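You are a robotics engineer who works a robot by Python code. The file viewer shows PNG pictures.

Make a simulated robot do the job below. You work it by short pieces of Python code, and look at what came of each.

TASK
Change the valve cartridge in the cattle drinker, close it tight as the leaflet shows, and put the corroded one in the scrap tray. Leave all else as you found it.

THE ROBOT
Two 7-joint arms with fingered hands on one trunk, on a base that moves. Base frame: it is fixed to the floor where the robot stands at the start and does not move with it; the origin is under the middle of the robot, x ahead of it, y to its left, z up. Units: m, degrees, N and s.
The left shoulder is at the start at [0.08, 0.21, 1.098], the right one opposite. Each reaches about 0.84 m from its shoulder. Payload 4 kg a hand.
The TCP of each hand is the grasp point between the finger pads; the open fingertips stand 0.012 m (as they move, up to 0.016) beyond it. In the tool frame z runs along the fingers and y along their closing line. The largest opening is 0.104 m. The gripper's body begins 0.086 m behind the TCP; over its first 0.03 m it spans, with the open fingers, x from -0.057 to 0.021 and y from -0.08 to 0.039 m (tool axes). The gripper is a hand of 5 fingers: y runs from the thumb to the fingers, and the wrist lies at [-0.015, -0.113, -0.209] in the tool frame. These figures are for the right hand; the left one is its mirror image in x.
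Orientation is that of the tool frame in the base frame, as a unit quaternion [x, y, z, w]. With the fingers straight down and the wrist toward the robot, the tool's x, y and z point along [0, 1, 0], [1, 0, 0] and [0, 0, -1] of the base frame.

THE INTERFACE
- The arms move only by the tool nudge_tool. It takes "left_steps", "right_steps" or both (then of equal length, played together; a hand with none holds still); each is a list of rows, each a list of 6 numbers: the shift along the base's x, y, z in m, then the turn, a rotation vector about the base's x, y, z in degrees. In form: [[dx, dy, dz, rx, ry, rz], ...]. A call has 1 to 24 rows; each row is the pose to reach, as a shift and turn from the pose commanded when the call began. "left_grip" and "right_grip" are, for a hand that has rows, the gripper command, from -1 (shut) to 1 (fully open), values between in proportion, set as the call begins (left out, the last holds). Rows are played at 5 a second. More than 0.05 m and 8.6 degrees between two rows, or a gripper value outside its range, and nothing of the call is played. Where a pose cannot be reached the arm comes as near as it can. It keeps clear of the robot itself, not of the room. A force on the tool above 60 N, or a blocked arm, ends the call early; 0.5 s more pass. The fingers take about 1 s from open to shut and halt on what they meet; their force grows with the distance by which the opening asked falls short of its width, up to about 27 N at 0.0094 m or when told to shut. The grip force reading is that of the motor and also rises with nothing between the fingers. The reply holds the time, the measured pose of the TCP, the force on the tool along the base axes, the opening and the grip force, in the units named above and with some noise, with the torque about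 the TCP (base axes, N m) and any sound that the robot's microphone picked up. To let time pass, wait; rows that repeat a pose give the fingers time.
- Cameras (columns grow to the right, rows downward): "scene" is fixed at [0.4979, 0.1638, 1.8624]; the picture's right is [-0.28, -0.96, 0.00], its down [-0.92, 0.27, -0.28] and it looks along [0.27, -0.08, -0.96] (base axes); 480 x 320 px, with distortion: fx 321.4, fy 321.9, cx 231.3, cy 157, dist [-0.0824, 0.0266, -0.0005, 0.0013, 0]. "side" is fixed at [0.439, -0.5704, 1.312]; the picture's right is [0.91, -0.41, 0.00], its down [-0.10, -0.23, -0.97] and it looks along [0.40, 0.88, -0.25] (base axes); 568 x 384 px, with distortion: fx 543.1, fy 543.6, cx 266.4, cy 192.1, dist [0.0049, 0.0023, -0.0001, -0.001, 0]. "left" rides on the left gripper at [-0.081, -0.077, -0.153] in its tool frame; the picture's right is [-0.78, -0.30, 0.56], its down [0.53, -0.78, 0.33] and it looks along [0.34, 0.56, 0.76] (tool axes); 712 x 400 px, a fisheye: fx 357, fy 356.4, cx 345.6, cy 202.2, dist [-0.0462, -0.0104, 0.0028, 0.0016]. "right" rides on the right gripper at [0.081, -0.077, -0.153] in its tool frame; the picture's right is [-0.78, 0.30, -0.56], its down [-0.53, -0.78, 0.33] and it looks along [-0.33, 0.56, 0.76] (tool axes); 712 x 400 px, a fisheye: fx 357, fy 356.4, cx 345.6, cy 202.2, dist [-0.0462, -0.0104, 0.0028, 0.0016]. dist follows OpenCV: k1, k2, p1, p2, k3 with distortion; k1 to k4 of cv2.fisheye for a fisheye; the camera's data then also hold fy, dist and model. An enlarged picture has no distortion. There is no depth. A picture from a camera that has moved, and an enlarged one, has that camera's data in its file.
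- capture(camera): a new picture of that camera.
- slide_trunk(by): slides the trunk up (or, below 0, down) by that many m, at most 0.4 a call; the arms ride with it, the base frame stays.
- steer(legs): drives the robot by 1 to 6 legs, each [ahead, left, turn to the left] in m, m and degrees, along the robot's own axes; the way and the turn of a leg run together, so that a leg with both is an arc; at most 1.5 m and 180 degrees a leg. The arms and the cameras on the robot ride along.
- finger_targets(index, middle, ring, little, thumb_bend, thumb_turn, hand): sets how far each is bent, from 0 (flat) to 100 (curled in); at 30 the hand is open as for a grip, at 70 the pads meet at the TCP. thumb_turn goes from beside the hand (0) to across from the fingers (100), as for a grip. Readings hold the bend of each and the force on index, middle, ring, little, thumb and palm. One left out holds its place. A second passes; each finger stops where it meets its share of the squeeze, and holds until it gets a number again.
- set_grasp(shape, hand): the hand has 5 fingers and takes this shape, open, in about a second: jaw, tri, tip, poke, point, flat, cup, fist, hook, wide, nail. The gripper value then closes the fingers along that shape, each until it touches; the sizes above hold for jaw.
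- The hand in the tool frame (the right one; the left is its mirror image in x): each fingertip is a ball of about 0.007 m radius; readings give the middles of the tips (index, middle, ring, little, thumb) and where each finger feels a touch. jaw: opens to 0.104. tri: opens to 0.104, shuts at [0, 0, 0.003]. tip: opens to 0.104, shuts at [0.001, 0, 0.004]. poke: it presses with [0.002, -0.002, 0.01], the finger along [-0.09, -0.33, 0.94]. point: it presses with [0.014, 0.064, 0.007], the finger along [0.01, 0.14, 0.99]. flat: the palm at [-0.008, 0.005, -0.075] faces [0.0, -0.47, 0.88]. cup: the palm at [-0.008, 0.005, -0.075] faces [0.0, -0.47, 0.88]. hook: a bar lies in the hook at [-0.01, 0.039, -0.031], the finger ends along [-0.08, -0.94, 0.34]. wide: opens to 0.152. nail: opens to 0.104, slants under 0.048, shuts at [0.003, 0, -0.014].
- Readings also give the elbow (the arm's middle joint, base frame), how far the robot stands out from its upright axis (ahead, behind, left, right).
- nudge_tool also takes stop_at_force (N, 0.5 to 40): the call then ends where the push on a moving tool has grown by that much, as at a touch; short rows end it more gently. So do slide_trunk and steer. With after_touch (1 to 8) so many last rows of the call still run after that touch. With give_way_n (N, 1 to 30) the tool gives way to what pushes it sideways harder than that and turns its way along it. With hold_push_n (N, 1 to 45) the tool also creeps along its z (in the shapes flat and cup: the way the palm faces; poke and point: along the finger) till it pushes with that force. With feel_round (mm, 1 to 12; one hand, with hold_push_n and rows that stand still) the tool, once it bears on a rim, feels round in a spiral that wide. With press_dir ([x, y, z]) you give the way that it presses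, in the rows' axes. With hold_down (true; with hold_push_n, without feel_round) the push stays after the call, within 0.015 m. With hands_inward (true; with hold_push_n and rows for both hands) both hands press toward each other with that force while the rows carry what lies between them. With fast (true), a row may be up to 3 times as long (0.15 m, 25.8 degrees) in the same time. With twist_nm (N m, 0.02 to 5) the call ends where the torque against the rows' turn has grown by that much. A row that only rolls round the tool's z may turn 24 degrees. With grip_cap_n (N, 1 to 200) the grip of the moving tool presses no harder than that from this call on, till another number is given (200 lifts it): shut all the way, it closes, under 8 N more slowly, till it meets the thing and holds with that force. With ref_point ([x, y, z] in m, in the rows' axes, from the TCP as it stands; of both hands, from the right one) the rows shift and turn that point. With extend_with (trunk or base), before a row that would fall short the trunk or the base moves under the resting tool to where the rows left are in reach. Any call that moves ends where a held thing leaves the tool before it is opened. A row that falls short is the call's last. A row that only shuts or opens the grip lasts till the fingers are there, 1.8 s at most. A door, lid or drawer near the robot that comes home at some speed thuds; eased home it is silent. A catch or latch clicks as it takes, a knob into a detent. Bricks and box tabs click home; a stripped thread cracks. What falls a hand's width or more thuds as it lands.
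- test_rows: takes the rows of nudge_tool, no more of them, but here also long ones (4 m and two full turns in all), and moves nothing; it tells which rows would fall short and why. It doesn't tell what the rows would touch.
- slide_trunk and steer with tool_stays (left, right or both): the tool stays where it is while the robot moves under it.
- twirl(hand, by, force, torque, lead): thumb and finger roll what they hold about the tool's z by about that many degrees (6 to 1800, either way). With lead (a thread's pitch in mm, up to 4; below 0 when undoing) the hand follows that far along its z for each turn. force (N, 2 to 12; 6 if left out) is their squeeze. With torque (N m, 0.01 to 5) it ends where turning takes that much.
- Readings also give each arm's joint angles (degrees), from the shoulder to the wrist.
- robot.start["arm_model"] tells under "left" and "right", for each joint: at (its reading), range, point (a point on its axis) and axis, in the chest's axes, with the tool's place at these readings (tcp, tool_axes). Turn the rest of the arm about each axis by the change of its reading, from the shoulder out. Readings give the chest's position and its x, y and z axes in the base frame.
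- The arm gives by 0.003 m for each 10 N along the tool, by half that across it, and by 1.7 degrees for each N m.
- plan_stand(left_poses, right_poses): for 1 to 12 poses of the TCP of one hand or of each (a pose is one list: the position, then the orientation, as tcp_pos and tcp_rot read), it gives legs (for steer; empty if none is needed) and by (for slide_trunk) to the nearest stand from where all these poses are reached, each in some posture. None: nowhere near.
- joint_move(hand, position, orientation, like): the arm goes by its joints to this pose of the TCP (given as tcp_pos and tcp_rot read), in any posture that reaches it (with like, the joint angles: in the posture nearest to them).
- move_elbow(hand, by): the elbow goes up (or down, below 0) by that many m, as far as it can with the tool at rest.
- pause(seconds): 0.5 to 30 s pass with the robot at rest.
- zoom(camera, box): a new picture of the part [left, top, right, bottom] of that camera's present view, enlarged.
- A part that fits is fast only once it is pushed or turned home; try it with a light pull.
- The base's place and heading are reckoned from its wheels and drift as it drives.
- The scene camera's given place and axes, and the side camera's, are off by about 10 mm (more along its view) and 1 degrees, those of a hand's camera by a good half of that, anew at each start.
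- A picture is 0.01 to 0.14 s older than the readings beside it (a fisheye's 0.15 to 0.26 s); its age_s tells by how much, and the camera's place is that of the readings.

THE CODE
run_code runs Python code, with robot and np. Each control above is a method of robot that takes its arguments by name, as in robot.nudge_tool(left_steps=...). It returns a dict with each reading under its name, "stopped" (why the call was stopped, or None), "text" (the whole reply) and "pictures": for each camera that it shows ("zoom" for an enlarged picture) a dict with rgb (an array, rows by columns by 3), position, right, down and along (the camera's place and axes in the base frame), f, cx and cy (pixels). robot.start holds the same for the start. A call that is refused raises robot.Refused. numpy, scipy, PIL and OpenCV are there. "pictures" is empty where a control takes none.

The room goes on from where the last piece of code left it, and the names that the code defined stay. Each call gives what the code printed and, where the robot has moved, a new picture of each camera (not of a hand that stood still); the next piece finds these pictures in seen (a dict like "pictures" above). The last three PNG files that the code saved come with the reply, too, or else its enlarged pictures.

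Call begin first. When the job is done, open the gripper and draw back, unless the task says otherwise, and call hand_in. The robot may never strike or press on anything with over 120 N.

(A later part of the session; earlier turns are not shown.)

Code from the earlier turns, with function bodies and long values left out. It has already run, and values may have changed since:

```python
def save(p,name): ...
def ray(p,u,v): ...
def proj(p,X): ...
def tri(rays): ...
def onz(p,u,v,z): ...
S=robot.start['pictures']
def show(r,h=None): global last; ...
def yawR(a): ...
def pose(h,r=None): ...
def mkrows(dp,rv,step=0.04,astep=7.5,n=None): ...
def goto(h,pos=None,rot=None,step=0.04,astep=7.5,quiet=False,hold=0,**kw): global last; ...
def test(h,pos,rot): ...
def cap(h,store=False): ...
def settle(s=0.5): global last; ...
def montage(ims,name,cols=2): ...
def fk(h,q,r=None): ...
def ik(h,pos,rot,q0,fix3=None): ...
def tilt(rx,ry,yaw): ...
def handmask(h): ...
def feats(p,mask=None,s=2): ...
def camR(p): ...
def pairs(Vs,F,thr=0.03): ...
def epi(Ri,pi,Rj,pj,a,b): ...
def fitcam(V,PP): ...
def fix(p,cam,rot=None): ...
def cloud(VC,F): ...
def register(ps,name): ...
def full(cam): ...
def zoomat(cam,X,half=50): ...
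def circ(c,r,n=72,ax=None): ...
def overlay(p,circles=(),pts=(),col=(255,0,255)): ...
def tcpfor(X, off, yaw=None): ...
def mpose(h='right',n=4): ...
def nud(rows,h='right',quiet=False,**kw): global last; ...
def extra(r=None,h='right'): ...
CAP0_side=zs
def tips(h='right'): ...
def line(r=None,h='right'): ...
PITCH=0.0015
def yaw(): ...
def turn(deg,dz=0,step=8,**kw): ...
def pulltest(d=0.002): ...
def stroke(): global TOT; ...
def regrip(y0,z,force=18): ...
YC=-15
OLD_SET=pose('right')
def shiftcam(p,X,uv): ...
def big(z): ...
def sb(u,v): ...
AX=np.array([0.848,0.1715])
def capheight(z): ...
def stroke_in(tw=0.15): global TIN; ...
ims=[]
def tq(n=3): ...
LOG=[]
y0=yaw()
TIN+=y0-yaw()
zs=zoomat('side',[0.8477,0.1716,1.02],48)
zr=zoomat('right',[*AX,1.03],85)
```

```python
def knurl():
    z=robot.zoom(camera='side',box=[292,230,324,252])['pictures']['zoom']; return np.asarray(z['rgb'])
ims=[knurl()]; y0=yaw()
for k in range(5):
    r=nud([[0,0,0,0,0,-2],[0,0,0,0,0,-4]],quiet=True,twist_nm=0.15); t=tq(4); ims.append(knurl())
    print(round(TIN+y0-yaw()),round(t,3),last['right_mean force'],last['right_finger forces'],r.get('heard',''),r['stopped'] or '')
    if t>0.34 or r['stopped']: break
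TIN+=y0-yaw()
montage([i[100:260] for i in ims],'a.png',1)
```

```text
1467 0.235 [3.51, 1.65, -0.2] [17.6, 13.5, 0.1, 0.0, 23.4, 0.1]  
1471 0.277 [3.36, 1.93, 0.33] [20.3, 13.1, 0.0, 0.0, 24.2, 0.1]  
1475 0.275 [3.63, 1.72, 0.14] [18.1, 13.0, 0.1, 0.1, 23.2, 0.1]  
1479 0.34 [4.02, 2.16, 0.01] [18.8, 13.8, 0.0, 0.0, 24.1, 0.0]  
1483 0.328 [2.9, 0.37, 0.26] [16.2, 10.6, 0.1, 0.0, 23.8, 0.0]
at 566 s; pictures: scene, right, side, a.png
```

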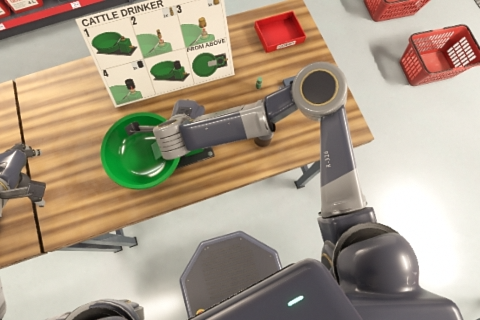

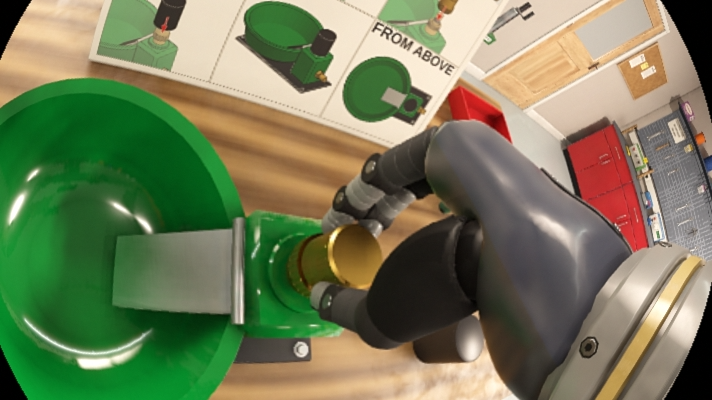

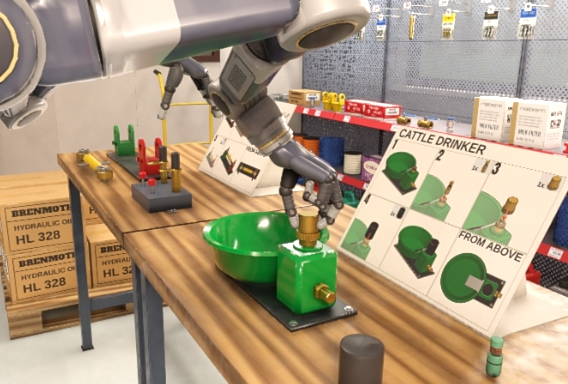

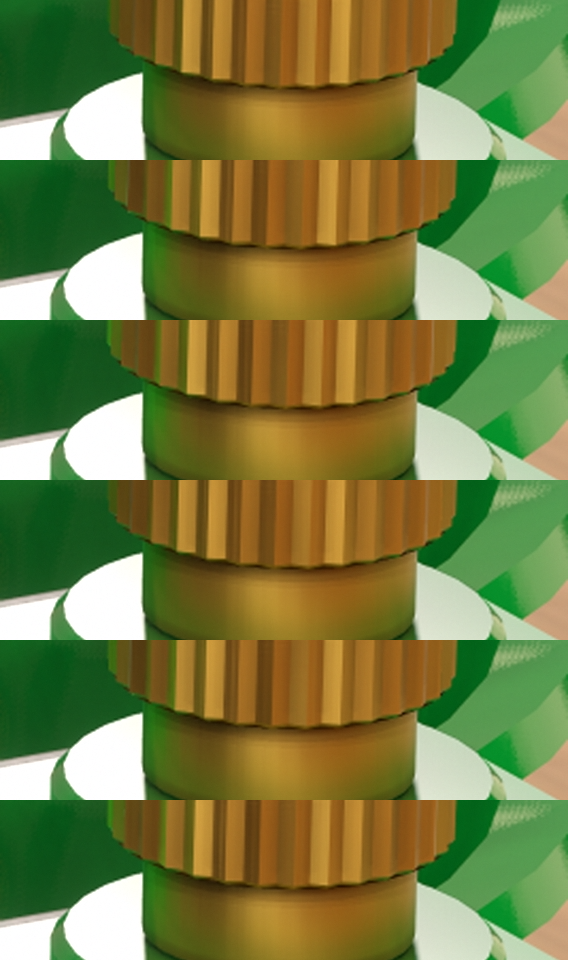

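```python
nud([[0,0,0]]*3,right_grip=0.2); extra()
nud([[0,0,0.012*i] for i in range(1,7)],quiet=True)
zs=zoomat('side',[0.8477,0.1716,1.02],48)
r=goto('right',[0.805,-0.055,1.09],yawR(20),right_grip=1); assert not r['stopped']
r=goto('right',[0.805,-0.055,0.99],yawR(20),step=0.03); assert not r['stopped']; settle()
c1=zoomat('right',[0.805,-0.055,0.92],85)
r=goto('right',[0.805,-0.055,0.99],yawR(-25),step=0.03); assert not r['stopped']; settle()
c2=zoomat('right',[0.805,-0.055,0.92],85)
montage([big(zs),big(CAP0_side),c1,c2],'a.png')
```

```text
stopped: None t 567.6
right pos [0.8465 0.1719 1.0344] rot [ 0.827  0.562 -0.003  0.001] F [1.0, 0.5, 0.0] T [-0.02, 0.0, 0.0] w 0.0635 g 0.0 ff [0.0, 0.0, 0.0, 0.1, 0.0, 0.1] q [0.8, 98.4, -112.3, 84.4, 64.5, -80.0, 111.6]
   right_mean force: [0.9, 0.13, -0.24]
   right_gripper_width: 0.0635
   right_grasp_force: 0.0
   right_bend: [46.0, 46.0, 95.0, 96.0, 46.0, 100.0]
   right_finger forces: [0.0, 0.0, 0.0, 0.1, 0.0, 0.1]
   right_fingertips: [[0.0082, 0.0387, 0.0045], [-0.0087, 0.0391, 0.0039], [-0.0252, -0.0066, -0.0544], [-0.0364, -0.008, -0.0623], [-0.0006, -0.0398, 0.003]]
   right joints allow a turn about the tool's z of: [100.0, -70.0]
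   stops so far: 1
stopped: None t 570.9
right pos [ 0.8048 -0.0556  1.0889] rot [ 0.577  0.817  0.003 -0.004] F [0.6, -1.6, 0.1] T [-0.03, 0.01, 0.02] w 0.1025 g 0.0 ff [0.0, 0.0, 0.0, 0.0, 0.0, 0.0] q [66.1, 98.6, -97.4, 112.9, 74.6, -47.4, 35.9]
stopped: None t 572.2
right pos [ 0.8053 -0.0556  0.9899] rot [ 0.574  0.819 -0.002  0.   ] F [0.2, -0.2, 0.1] T [-0.03, 0.02, 0.02] w 0.1025 g 0.1 ff [0.0, 0.0, 0.0, 0.1, 0.1, 0.0] q [64.0, 86.5, -109.8, 109.7, 54.6, -41.9, 42.0]
stopped: None t 574.2
right pos [ 0.8059 -0.0534  0.9892] rot [ 0.844  0.537 -0.001 -0.001] F [-0.2, -0.9, -0.4] T [0.03, 0.03, 0.02] w 0.1025 g 0.1 ff [0.0, 0.0, 0.0, 0.0, 0.0, 0.1] q [51.5, 74.6, -102.8, 111.7, 33.7, -84.0, 91.8]
at 575 s; pictures: scene, right, side, a.png
```

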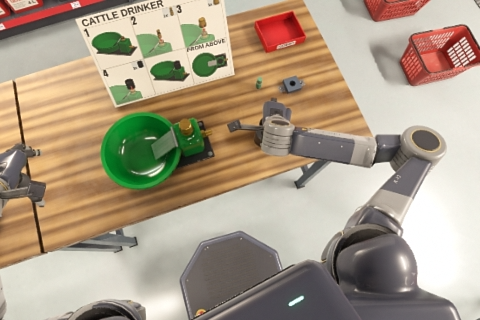

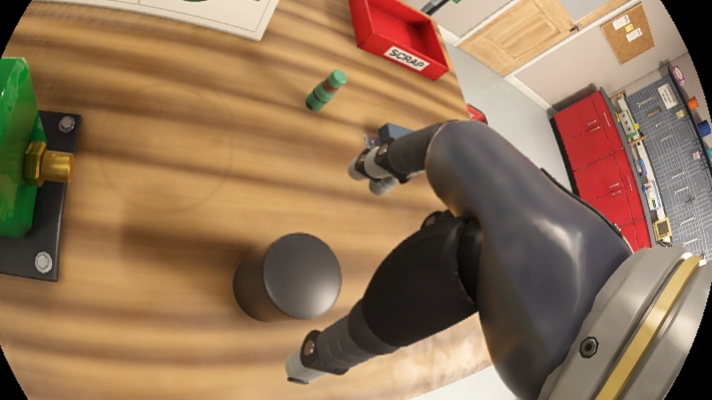

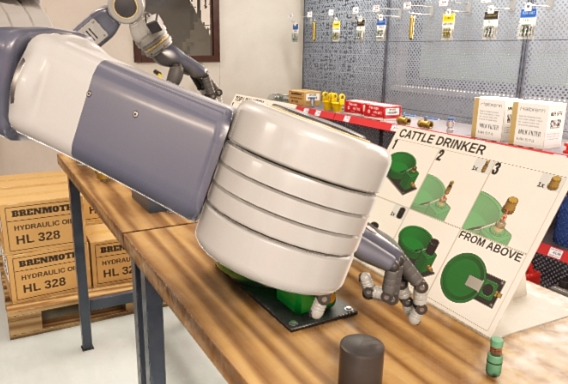

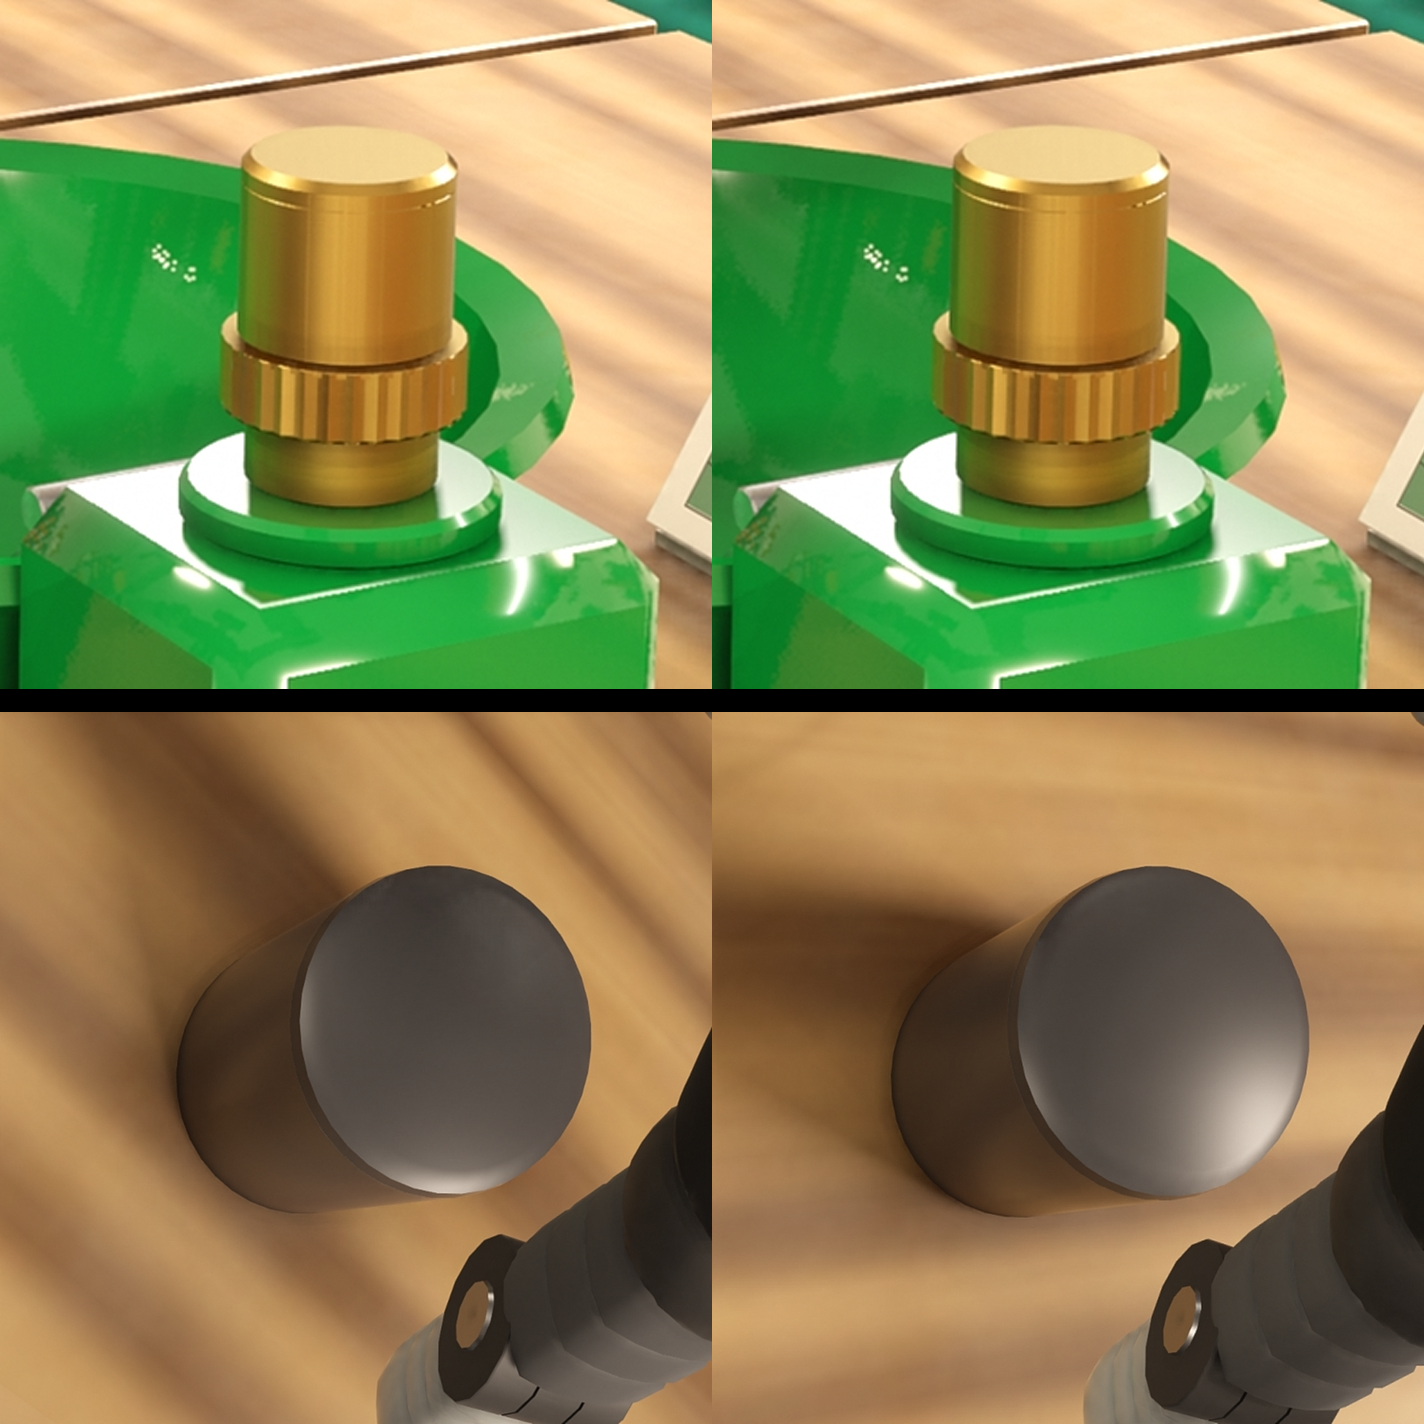

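```python
T=tri([ray(c1,446,1029-712),ray(c2,1164-712,1031-712)]); print(T)
COV=T[0][:2]
r=goto('right',[*COV,0.975],yawR(20),step=0.03); assert not r['stopped']
r=goto('right',[*COV,0.921],yawR(20),step=0.008,stop_at_force=3); assert not r['stopped']
settle(); p,_=pose('right')
if np.linalg.norm(p-[*COV,0.921])>0.0012: goto('right',[*COV,0.921],yawR(20)); settle()
nud([[0,0,0]]*7,right_grip=-1,grip_cap_n=8,quiet=True); nud([[0,0,0]]*5,right_grip=-1,grip_cap_n=13); extra()
COV_PICK=pose('right')
z1=zoomat('right',[*COV,0.92],110)
nud([[0,0,0.005*i] for i in range(1,7)]); extra()
z2=zoomat('right',[*COV,0.95],110)
montage([z1,z2],'a.png')
```

```text
(array([ 0.8025, -0.057 ,  0.9407]), [0.0008, 0.0008])
stopped: None t 577.0
right pos [ 0.8037 -0.0564  0.9759] rot [0.574 0.819 0.    0.002] F [-0.2, 0.9, 0.5] T [0.02, -0.02, -0.01] w 0.1025 g 0.1 ff [0.0, 0.1, 0.1, 0.0, 0.0, 0.0] q [64.1, 84.6, -112.9, 108.7, 50.1, -39.8, 44.1]
stopped: None t 579.6
right pos [ 0.8022 -0.0577  0.9186] rot [0.574 0.819 0.    0.002] F [-0.8, 0.5, -0.2] T [-0.02, 0.0, -0.01] w 0.1025 g 0.0 ff [0.0, 0.0, 0.1, 0.1, 0.1, 0.0] q [64.2, 75.7, -118.0, 103.3, 40.1, -36.8, 45.3]
stopped: None t 580.6
right pos [ 0.8008 -0.0564  0.9216] rot [ 0.574  0.819 -0.002 -0.002] F [-0.9, 0.3, -0.1] T [0.02, 0.01, 0.0] w 0.1025 g 0.1 ff [0.0, 0.1, 0.0, 0.0, 0.0, 0.0] q [63.7, 76.3, -117.8, 103.3, 41.5, -36.8, 45.0]
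stopped: None t 586.4
right pos [ 0.8007 -0.0568  0.9219] rot [ 0.575  0.818 -0.003 -0.003] F [0.5, 0.1, -0.1] T [-0.01, -0.02, 0.01] w 0.0447 g 12.6 ff [6.7, 7.1, 0.0, 0.0, 13.7, 0.0] q [63.8, 76.4, -117.8, 103.4, 41.6, -36.8, 44.9]
   right_mean force: [0.01, 0.05, -0.16]
   right_gripper_width: 0.0447
   right_grasp_force: 12.6
   right_bend: [56.0, 56.0, 100.0, 100.0, 50.0, 99.0]
   right_finger forces: [6.7, 7.1, 0.0, 0.0, 13.7, 0.0]
   right_fingertips: [[0.0089, 0.0252, 0.0037], [-0.0075, 0.0259, 0.004], [-0.0257, -0.0051, -0.0647], [-0.0364, -0.0067, -0.0699], [0.0012, -0.0375, 0.0028]]
   right_touch: [[0.0086, 0.0209, 0.0044], [-0.0072, 0.0211, 0.0045], -, -, [0.0005, -0.0331, 0.003]]
   right joints allow a turn about the tool's z of: [150.0, -10.0]
   stops so far: 1
stopped: None t 588.0
right pos [ 0.801  -0.0581  0.9513] rot [ 0.575  0.818 -0.002 -0.003] F [-0.5, 1.3, -0.4] T [0.01, 0.0, -0.01] w 0.0448 g 13.0 ff [7.1, 6.9, 0.1, 0.1, 13.5, 0.0] q [63.8, 82.2, -115.3, 107.0, 47.2, -38.3, 44.9]
   right_gripper_width: 0.0448
   right_grasp_force: 13.0
   right_bend: [56.0, 56.0, 100.0, 100.0, 49.0, 99.0]
   right_finger forces: [7.1, 6.9, 0.1, 0.1, 13.5, 0.0]
   right_fingertips: [[0.0089, 0.0252, 0.0037], [-0.0083, 0.0252, 0.0032], [-0.0257, -0.0051, -0.0647], [-0.0364, -0.0067, -0.0699], [0.0012, -0.0375, 0.0028]]
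   right_touch: [[0.008, 0.0208, 0.004], [-0.0078, 0.0207, 0.0038], -, -, [0.0009, -0.0325, 0.0029]]
   right joints allow a turn about the tool's z of: [140.0, -10.0]
   stops so far: 1
at 588 s; pictures: scene, right, side, a.png
```

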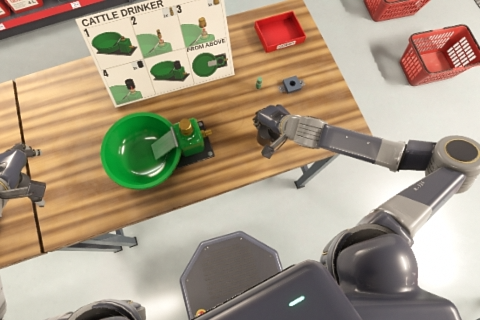

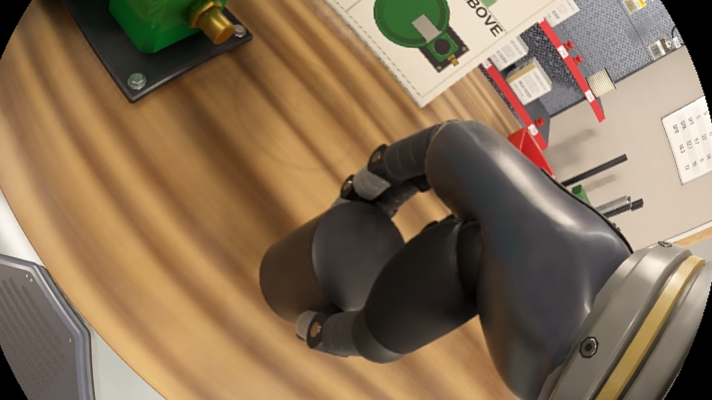

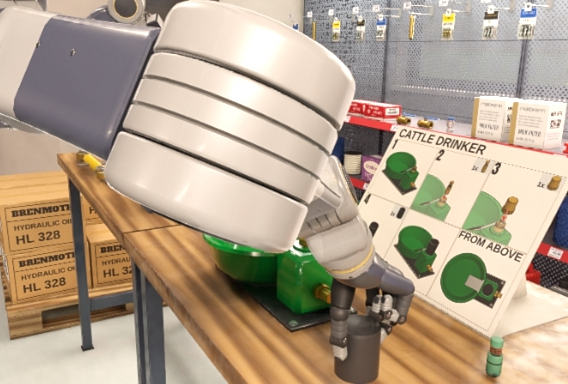

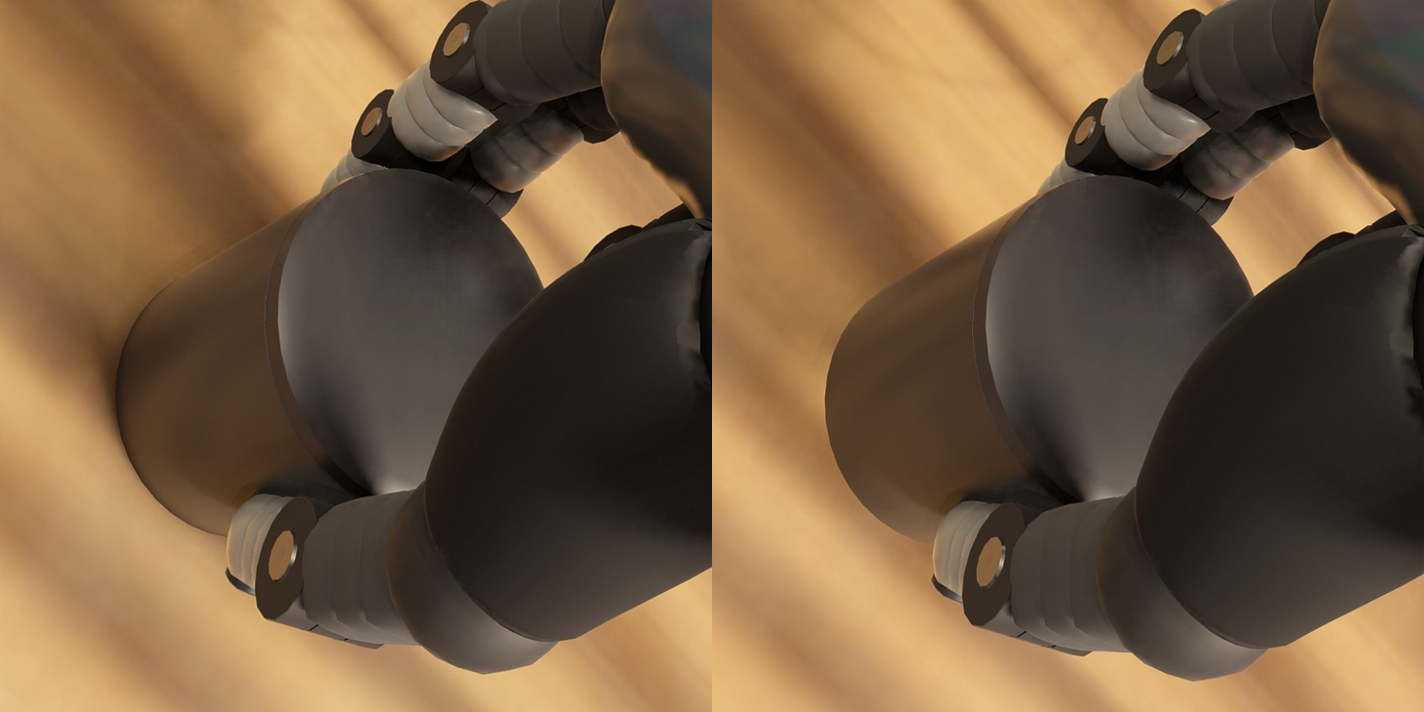

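```python
AX=np.array([0.8478,0.1716])
off=[0.0005,-0.0053,0]
r=goto('right',[*COV,1.13],yawR(20),step=0.03); assert not r['stopped']
r=goto('right',tcpfor([*AX,1.13],off,20),yawR(20),step=0.025); assert not r['stopped']
r=goto('right',tcpfor([*AX,1.10],off,20),yawR(20),step=0.006,stop_at_force=3); assert not r['stopped']
settle(); extra()
zs=zoomat('side',[*AX,1.055],70); zr=zoomat('right',[*AX,1.055],100)
montage([zr,big(zs)],'a.png')
```

```text
stopped: None t 589.8
right pos [ 0.8025 -0.0573  1.1317] rot [ 0.572  0.82   0.001 -0.002] F [1.4, -0.3, -0.1] T [0.01, -0.02, 0.0] w 0.0447 g 13.0 ff [7.1, 7.0, 0.0, 0.0, 13.4, 0.0] q [67.8, 100.9, -87.5, 112.8, 83.1, -54.9, 30.9]
stopped: None t 592.3
right pos [0.8525 0.1725 1.1306] rot [0.571 0.821 0.001 0.003] F [0.0, -0.4, 0.3] T [0.0, 0.02, 0.03] w 0.0447 g 12.8 ff [6.7, 6.9, 0.0, 0.0, 13.3, 0.0] q [19.5, 100.2, -91.4, 93.2, 68.1, -67.1, 60.4]
stopped: None t 594.8
right pos [0.8525 0.1741 1.098 ] rot [0.576 0.818 0.    0.002] F [-0.7, -0.5, -0.5] T [0.0, 0.0, 0.01] w 0.0447 g 12.8 ff [6.8, 6.9, 0.1, 0.0, 13.2, 0.1] q [18.9, 97.2, -95.0, 93.4, 63.8, -64.7, 63.2]
   right_mean force: [-0.16, -0.54, -0.31]
   right_gripper_width: 0.0447
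   right_grasp_force: 12.9
   right_bend: [56.0, 56.0, 100.0, 100.0, 49.0, 99.0]
   right_finger forces: [6.7, 6.9, 0.0, 0.0, 13.2, 0.0]
   right_fingertips: [[0.0089, 0.0252, 0.0037], [-0.0083, 0.0252, 0.0032], [-0.0257, -0.0051, -0.0647], [-0.0364, -0.0067, -0.0699], [0.0007, -0.0389, 0.0027]]
   right_touch: [[0.0074, 0.021, 0.0042], [-0.0076, 0.021, 0.0041], -, -, [0.001, -0.0331, 0.0025]]
   stops so far: 1
at 595 s; pictures: scene, right, side, a.png
```

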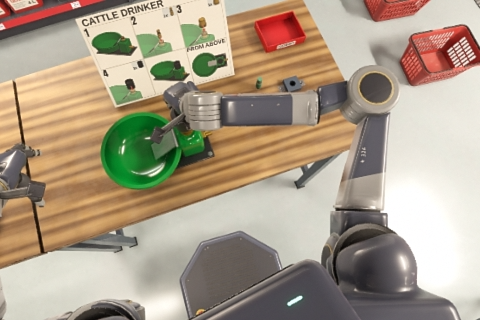

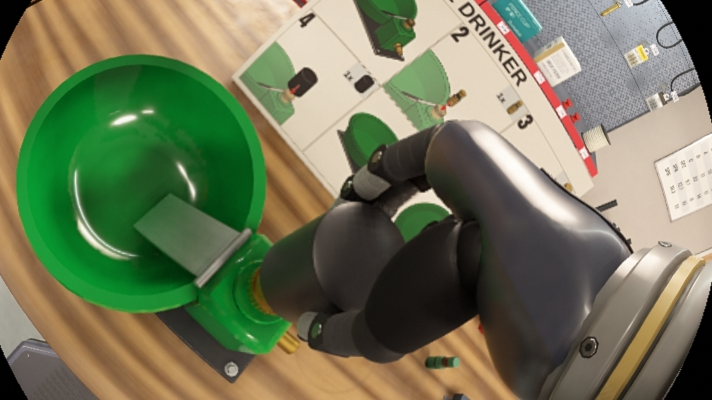

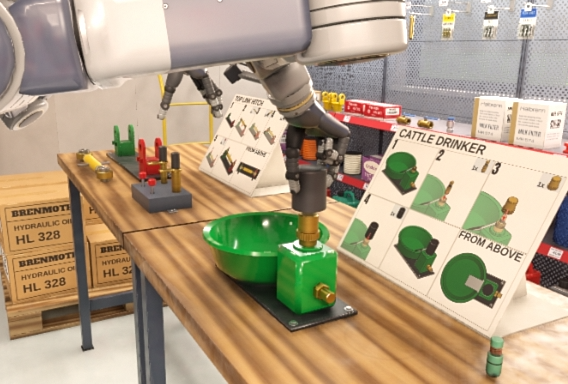

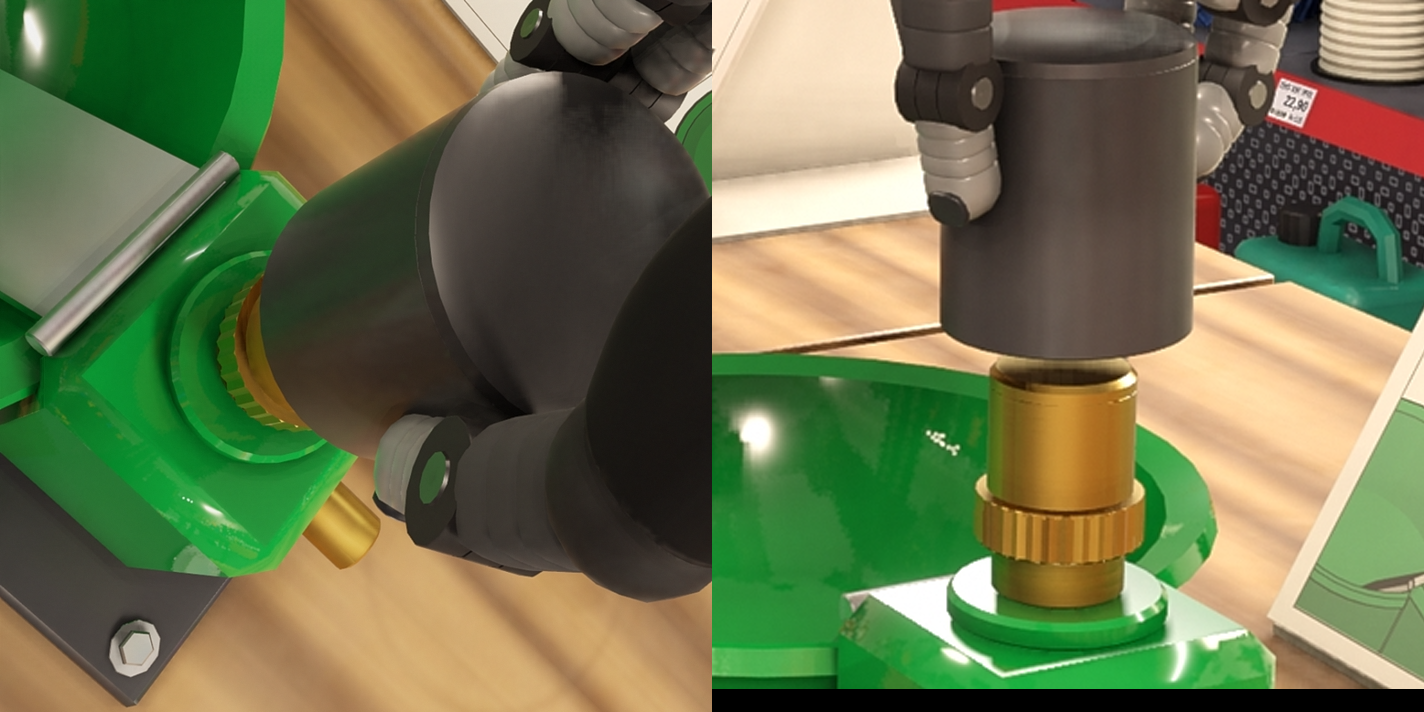

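```python
r=nud([[0,0,-0.004*i] for i in range(1,14)],stop_at_force=3); settle(); print(last['right_mean force'])
zs=zoomat('side',[*AX,1.02],60); zr=zoomat('right',[*AX,1.0],70)
C0=np.array([*AX,0.997])
p,q=pose('right'); cb=p+q.apply([0.0005,-0.0056,0.044])
montage([overlay(zr,[(C0,0.025),(cb,0.0278)]),big(zs)],'a.png'); print(cb)
```

```text
stopped: None t 598.3
right pos [0.853  0.1742 1.0469] rot [0.576 0.818 0.    0.003] F [0.9, -0.3, 0.5] T [0.02, 0.04, -0.02] w 0.0442 g 13.1 ff [6.7, 6.3, 0.1, 0.0, 12.8, 0.1] q [18.3, 91.1, -100.2, 92.7, 56.1, -60.9, 66.6]
[0.03, 0.17, -0.19]
[0.8476 0.1725 1.0031]
at 599 s; pictures: scene, right, side, a.png
```

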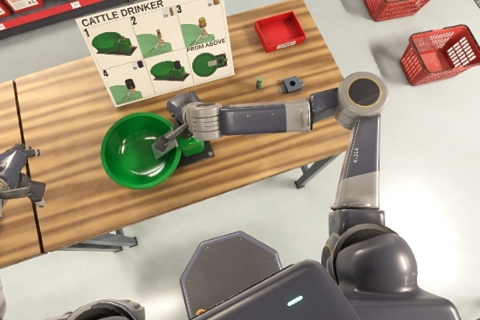

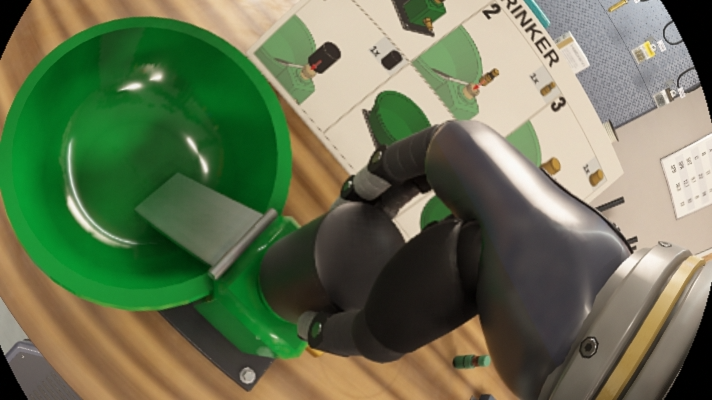

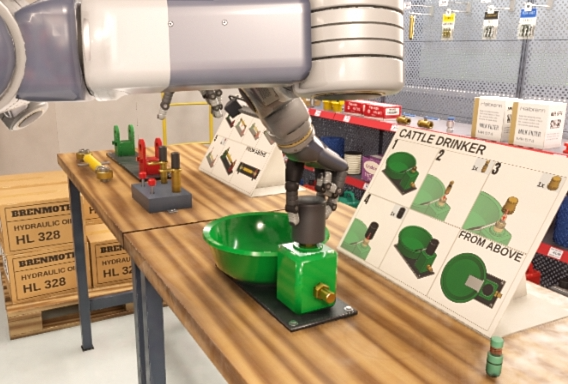

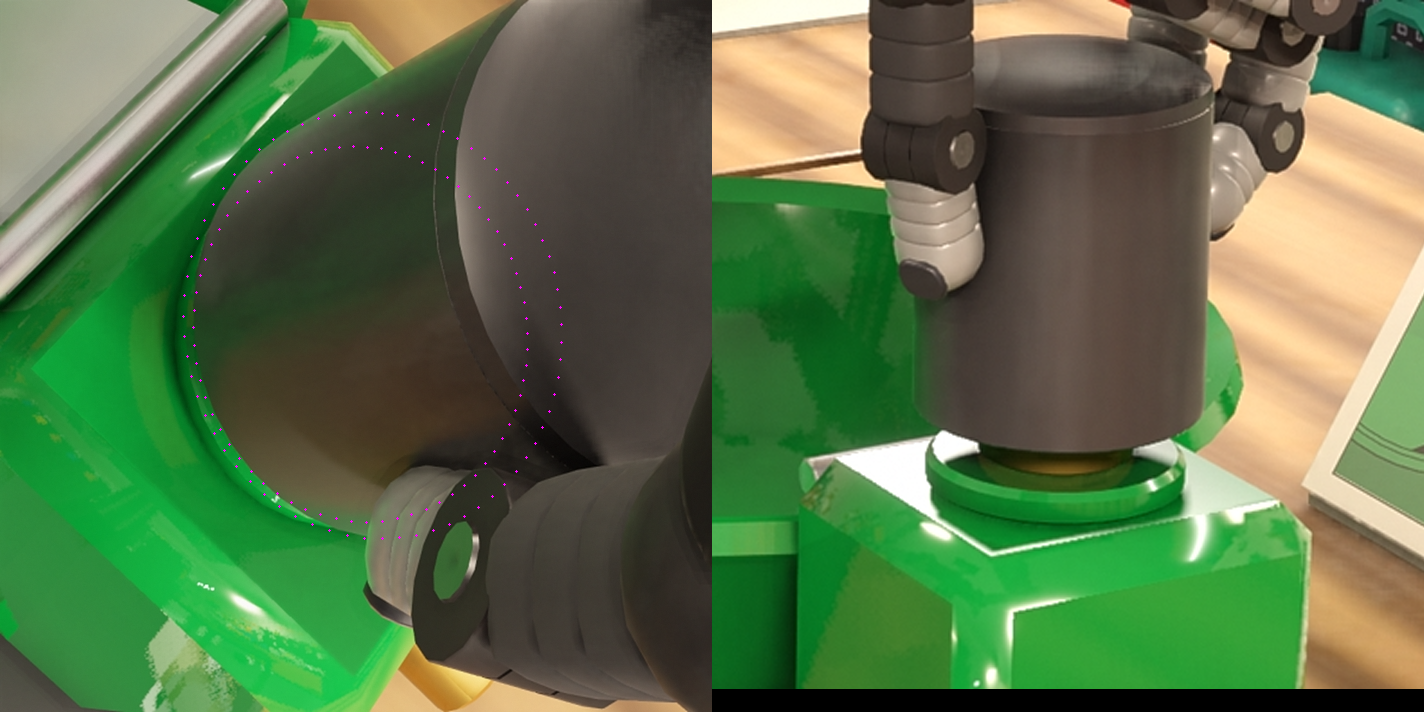

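```python
r=nud([[-0.0007,-0.0002,-0.001*i] for i in range(0,18)],stop_at_force=8); extra(); settle(); print(last['right_mean force'])
zs=zoomat('side',[*AX,1.02],60); zr=zoomat('right',[*AX,1.0],70)
montage([zr,big(zs)],'a.png')
```

```text
stopped: None t 602.7
right pos [0.852  0.173  1.0315] rot [ 0.576  0.817  0.    -0.001] F [1.1, -0.8, 3.2] T [0.0, 0.04, 0.0] w 0.0444 g 13.0 ff [6.9, 6.8, 0.0, 0.0, 13.5, 0.1] q [18.1, 89.5, -101.9, 92.0, 54.5, -59.4, 67.3]
   right_gripper_width: 0.0444
   right_grasp_force: 13.0
   right_bend: [56.0, 56.0, 100.0, 100.0, 49.0, 100.0]
   right_finger forces: [6.9, 6.8, 0.0, 0.0, 13.5, 0.1]
   right_fingertips: [[0.0082, 0.0255, 0.0041], [-0.0096, 0.0255, 0.0046], [-0.0257, -0.0051, -0.0647], [-0.0364, -0.0067, -0.0699], [-0.0003, -0.0383, 0.0028]]
   right_touch: [[0.0072, 0.021, 0.0039], [-0.009, 0.021, 0.0042], -, -, [0.0002, -0.0326, 0.0034]]
   right joints allow a turn about the tool's z of: [130.0, -140.0]
   heard: snap
   stops so far: 1
[-0.16, -1.17, 4.27]
at 603 s; pictures: scene, right, side, a.png
```

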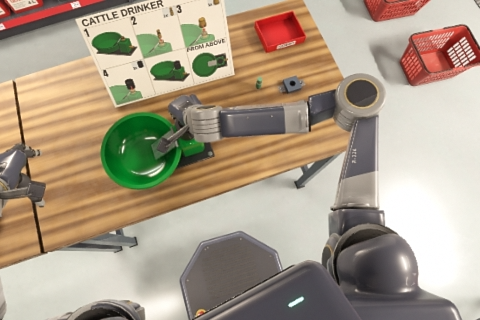

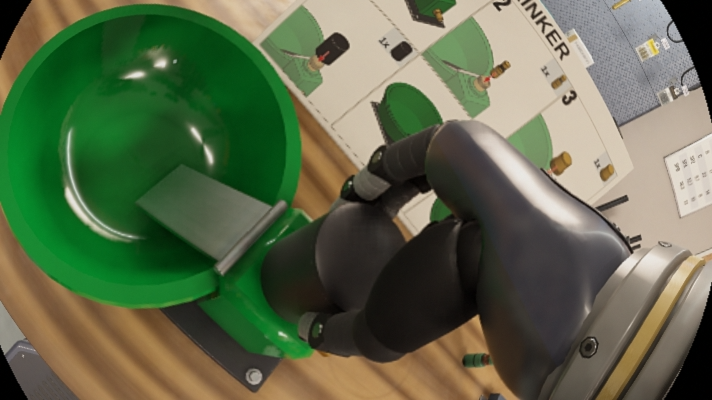

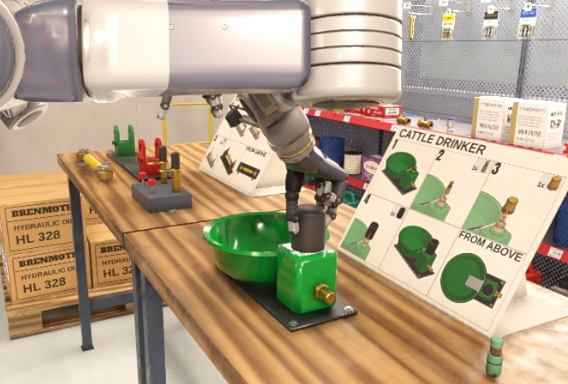

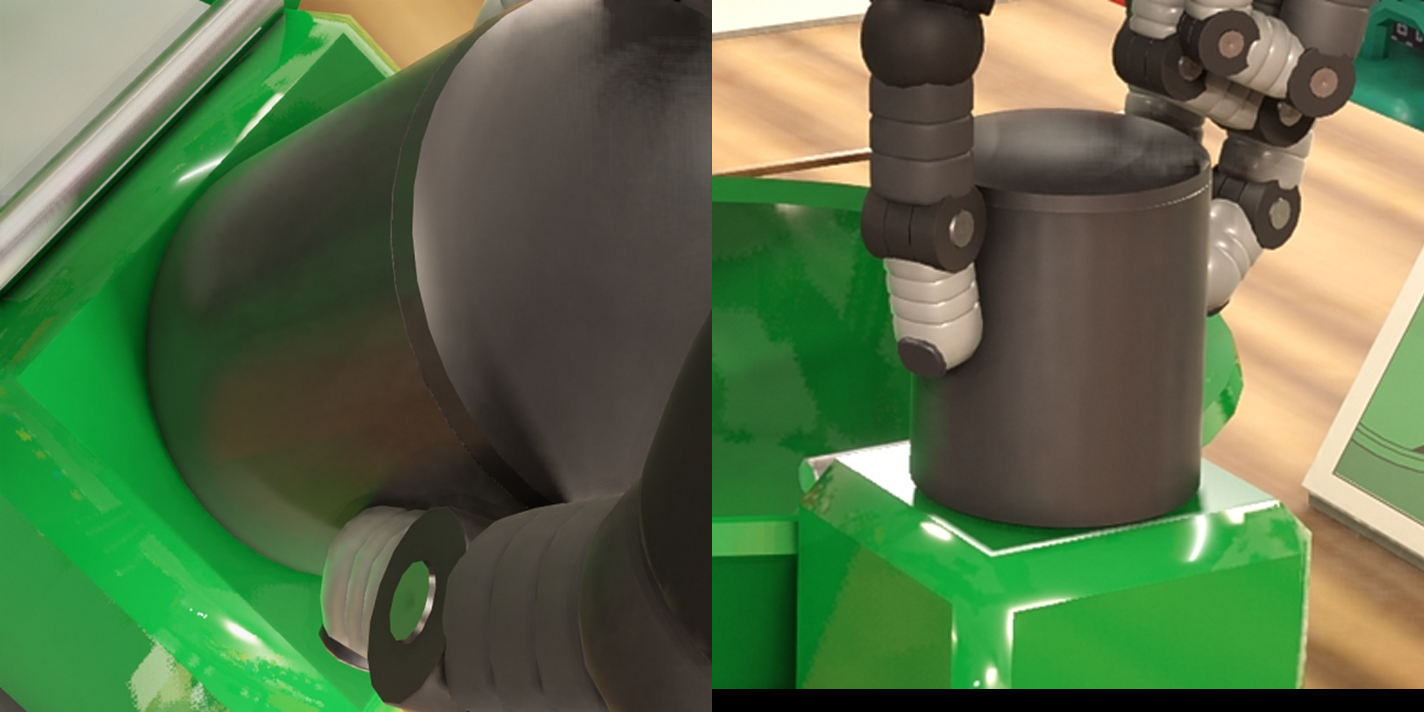

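```python
nud([[0,0,0]]*3,right_grip=0.95,quiet=True)
nud([[0,0,0.012*i] for i in range(1,8)],quiet=True)
zc=robot.zoom(camera='side',box=[190,190,370,340])['pictures']['zoom']
OLDP=OLD_SET[0][:2].copy()
r=goto('right',[*OLDP,1.10],yawR(YC),right_grip=-0.2); assert not r['stopped']
r=goto('right',[*OLDP,0.97],yawR(YC),step=0.03); assert not r['stopped']; settle()
z1=zoomat('right',[*OLDP,0.915],70)
print(onz(z1,450,320,0.934))
montage([zc,overlay(z1,[([*OLDP,0.934],0.008),([*OLDP,0.879],0.0095)])],'a.png')
sc=fix(S['scene'],'scene')
print([onz(sc,*uv,0) for uv in [(298,186),(133,243),(120,234)]])
```

```text
stopped: None t 611.0
right pos [ 0.99   -0.1042  1.101 ] rot [0.793 0.609 0.    0.001] F [-0.1, 0.7, 0.7] T [0.01, -0.03, 0.02] w 0.0413 g 0.0 ff [0.0, 0.0, 0.0, 0.0, 0.1, 0.0] q [39.3, 95.8, -95.4, 70.6, 68.0, -62.3, 53.8]
stopped: None t 612.4
right pos [ 0.991  -0.1001  0.9681] rot [0.793 0.609 0.    0.001] F [-0.1, 0.1, 0.8] T [0.03, 0.01, -0.06] w 0.0413 g 0.1 ff [0.0, 0.0, 0.0, 0.1, 0.0, 0.0] q [36.6, 82.7, -105.1, 66.4, 55.2, -50.7, 62.4]
[ 0.987  -0.1018  0.934 ]
[array([ 0.74  , -0.3638,  0.    ]), array([0.6798, 0.6418, 0.    ]), array([0.7481, 0.704 , 0.    ])]
at 613 s; pictures: scene, right, side, a.png
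```

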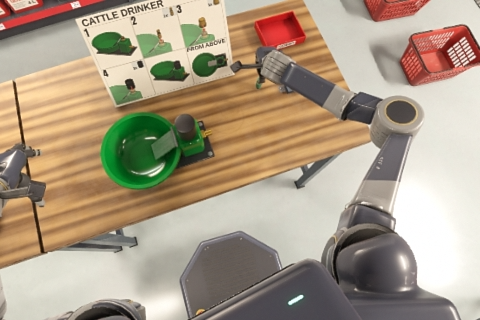

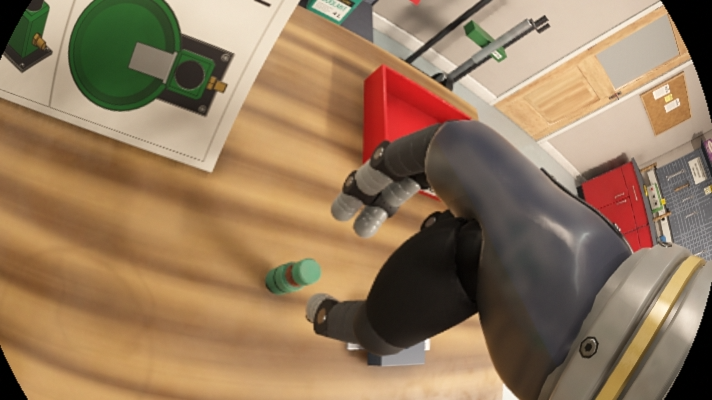

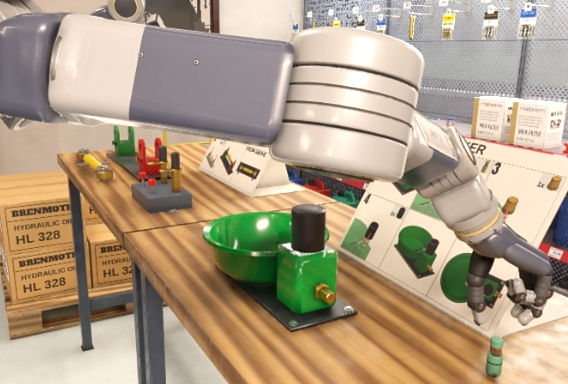

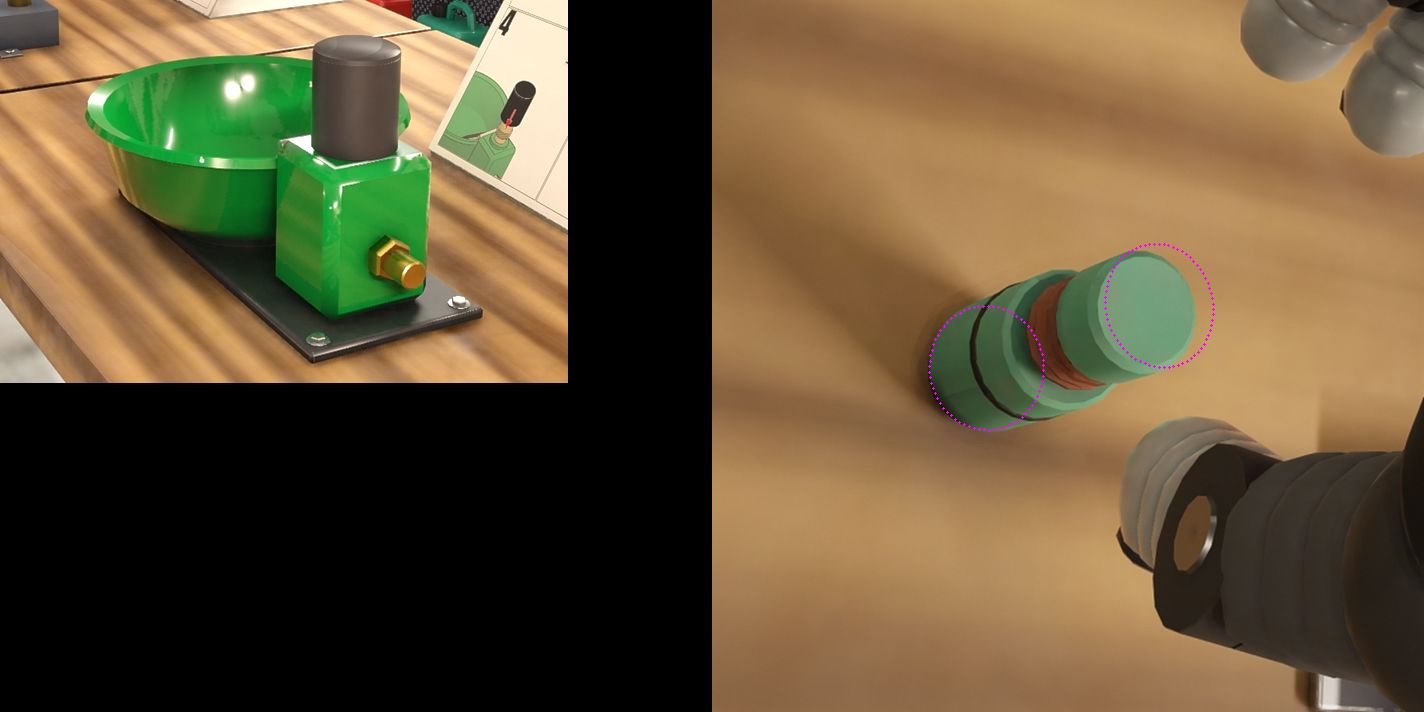

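```python
G=[0.9885,-0.1008,0.9275]
r=goto('right',G,yawR(YC),step=0.006,stop_at_force=3); assert not r['stopped']
settle(); p,_=pose('right')
if np.linalg.norm(p-G)>0.0015: goto('right',G,yawR(YC)); settle()
z0=zoomat('right',[*OLDP,0.92],70)
nud([[0,0,0]]*7,right_grip=-1,grip_cap_n=8,quiet=True); nud([[0,0,0]]*6,right_grip=-1,grip_cap_n=12); extra()
nud([[0,0,0.006*i] for i in range(1,6)]+[[0,0,0.03+0.015*i] for i in range(1,6)]); extra()
z1=zoomat('right',pose('right')[0]-[0,0,0.015],70)
montage([z0,z1],'a.png')
```

```text
stopped: None t 614.9
right pos [ 0.9863 -0.0998  0.9289] rot [0.793 0.61  0.    0.001] F [0.0, 0.5, 0.0] T [-0.02, -0.04, -0.02] w 0.0413 g 0.0 ff [0.1, 0.1, 0.0, 0.0, 0.0, 0.1] q [36.1, 77.8, -106.5, 64.0, 50.4, -47.7, 64.3]
stopped: None t 615.8
right pos [ 0.9882 -0.0999  0.9257] rot [0.793 0.609 0.    0.   ] F [0.2, 0.5, 0.2] T [0.02, 0.01, -0.02] w 0.0413 g 0.2 ff [0.0, 0.0, 0.0, 0.0, 0.0, 0.1] q [35.7, 77.6, -106.4, 62.9, 50.8, -47.3, 63.7]
stopped: None t 620.6
right pos [ 0.9881 -0.1     0.9258] rot [0.793 0.609 0.    0.001] F [-0.1, -1.2, 1.0] T [0.02, -0.03, -0.01] w 0.0064 g 8.2 ff [5.1, 5.1, 0.0, 0.1, 7.4, 0.0] q [35.8, 77.6, -106.4, 63.0, 50.7, -47.3, 63.8]
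   right_mean force: [0.05, -0.18, -0.24]
   right_gripper_width: 0.0064
   right_grasp_force: 8.2
   right_bend: [66.0, 69.0, 100.0, 100.0, 67.0, 100.0]
   right_finger forces: [5.1, 5.1, 0.0, 0.1, 7.4, 0.0]
   right_fingertips: [[0.0088, 0.0131, 0.0044], [-0.0099, 0.0064, 0.0035], [-0.025, -0.0046, -0.0651], [-0.0365, -0.0057, -0.0699], [0.0003, -0.0128, 0.0033]]
   right_touch: [[0.0064, 0.0073, 0.0037], [-0.0045, 0.0052, 0.0046], -, -, [0.0009, -0.0063, 0.0033]]
   right joints allow a turn about the tool's z of: [80.0, -20.0]
   stops so far: 1
stopped: None t 623.0
right pos [ 0.987  -0.101   1.0305] rot [0.793 0.609 0.    0.001] F [-0.1, 0.3, -1.4] T [-0.03, 0.05, -0.01] w 0.006 g 12.2 ff [10.2, 9.6, 0.1, 0.1, 10.0, 0.0] q [38.6, 89.0, -100.8, 70.6, 60.8, -56.3, 59.1]
   right_gripper_width: 0.006
   right_grasp_force: 12.2
   right_bend: [65.0, 70.0, 100.0, 100.0, 67.0, 100.0]
   right_finger forces: [10.2, 9.6, 0.1, 0.1, 10.0, 0.0]
   right_fingertips: [[0.0088, 0.0131, 0.0044], [-0.0091, 0.0046, 0.0038], [-0.025, -0.0046, -0.0651], [-0.0365, -0.0057, -0.0699], [0.0019, -0.0103, 0.0029]]
   right_touch: [[0.0068, 0.0104, 0.0036], [-0.0047, 0.0039, 0.0049], -, -, [0.001, -0.0054, 0.0032]]
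   right joints allow a turn about the tool's z of: [90.0, -90.0]
   stops so far: 1
at 623 s; pictures: scene, right, side, a.png
```

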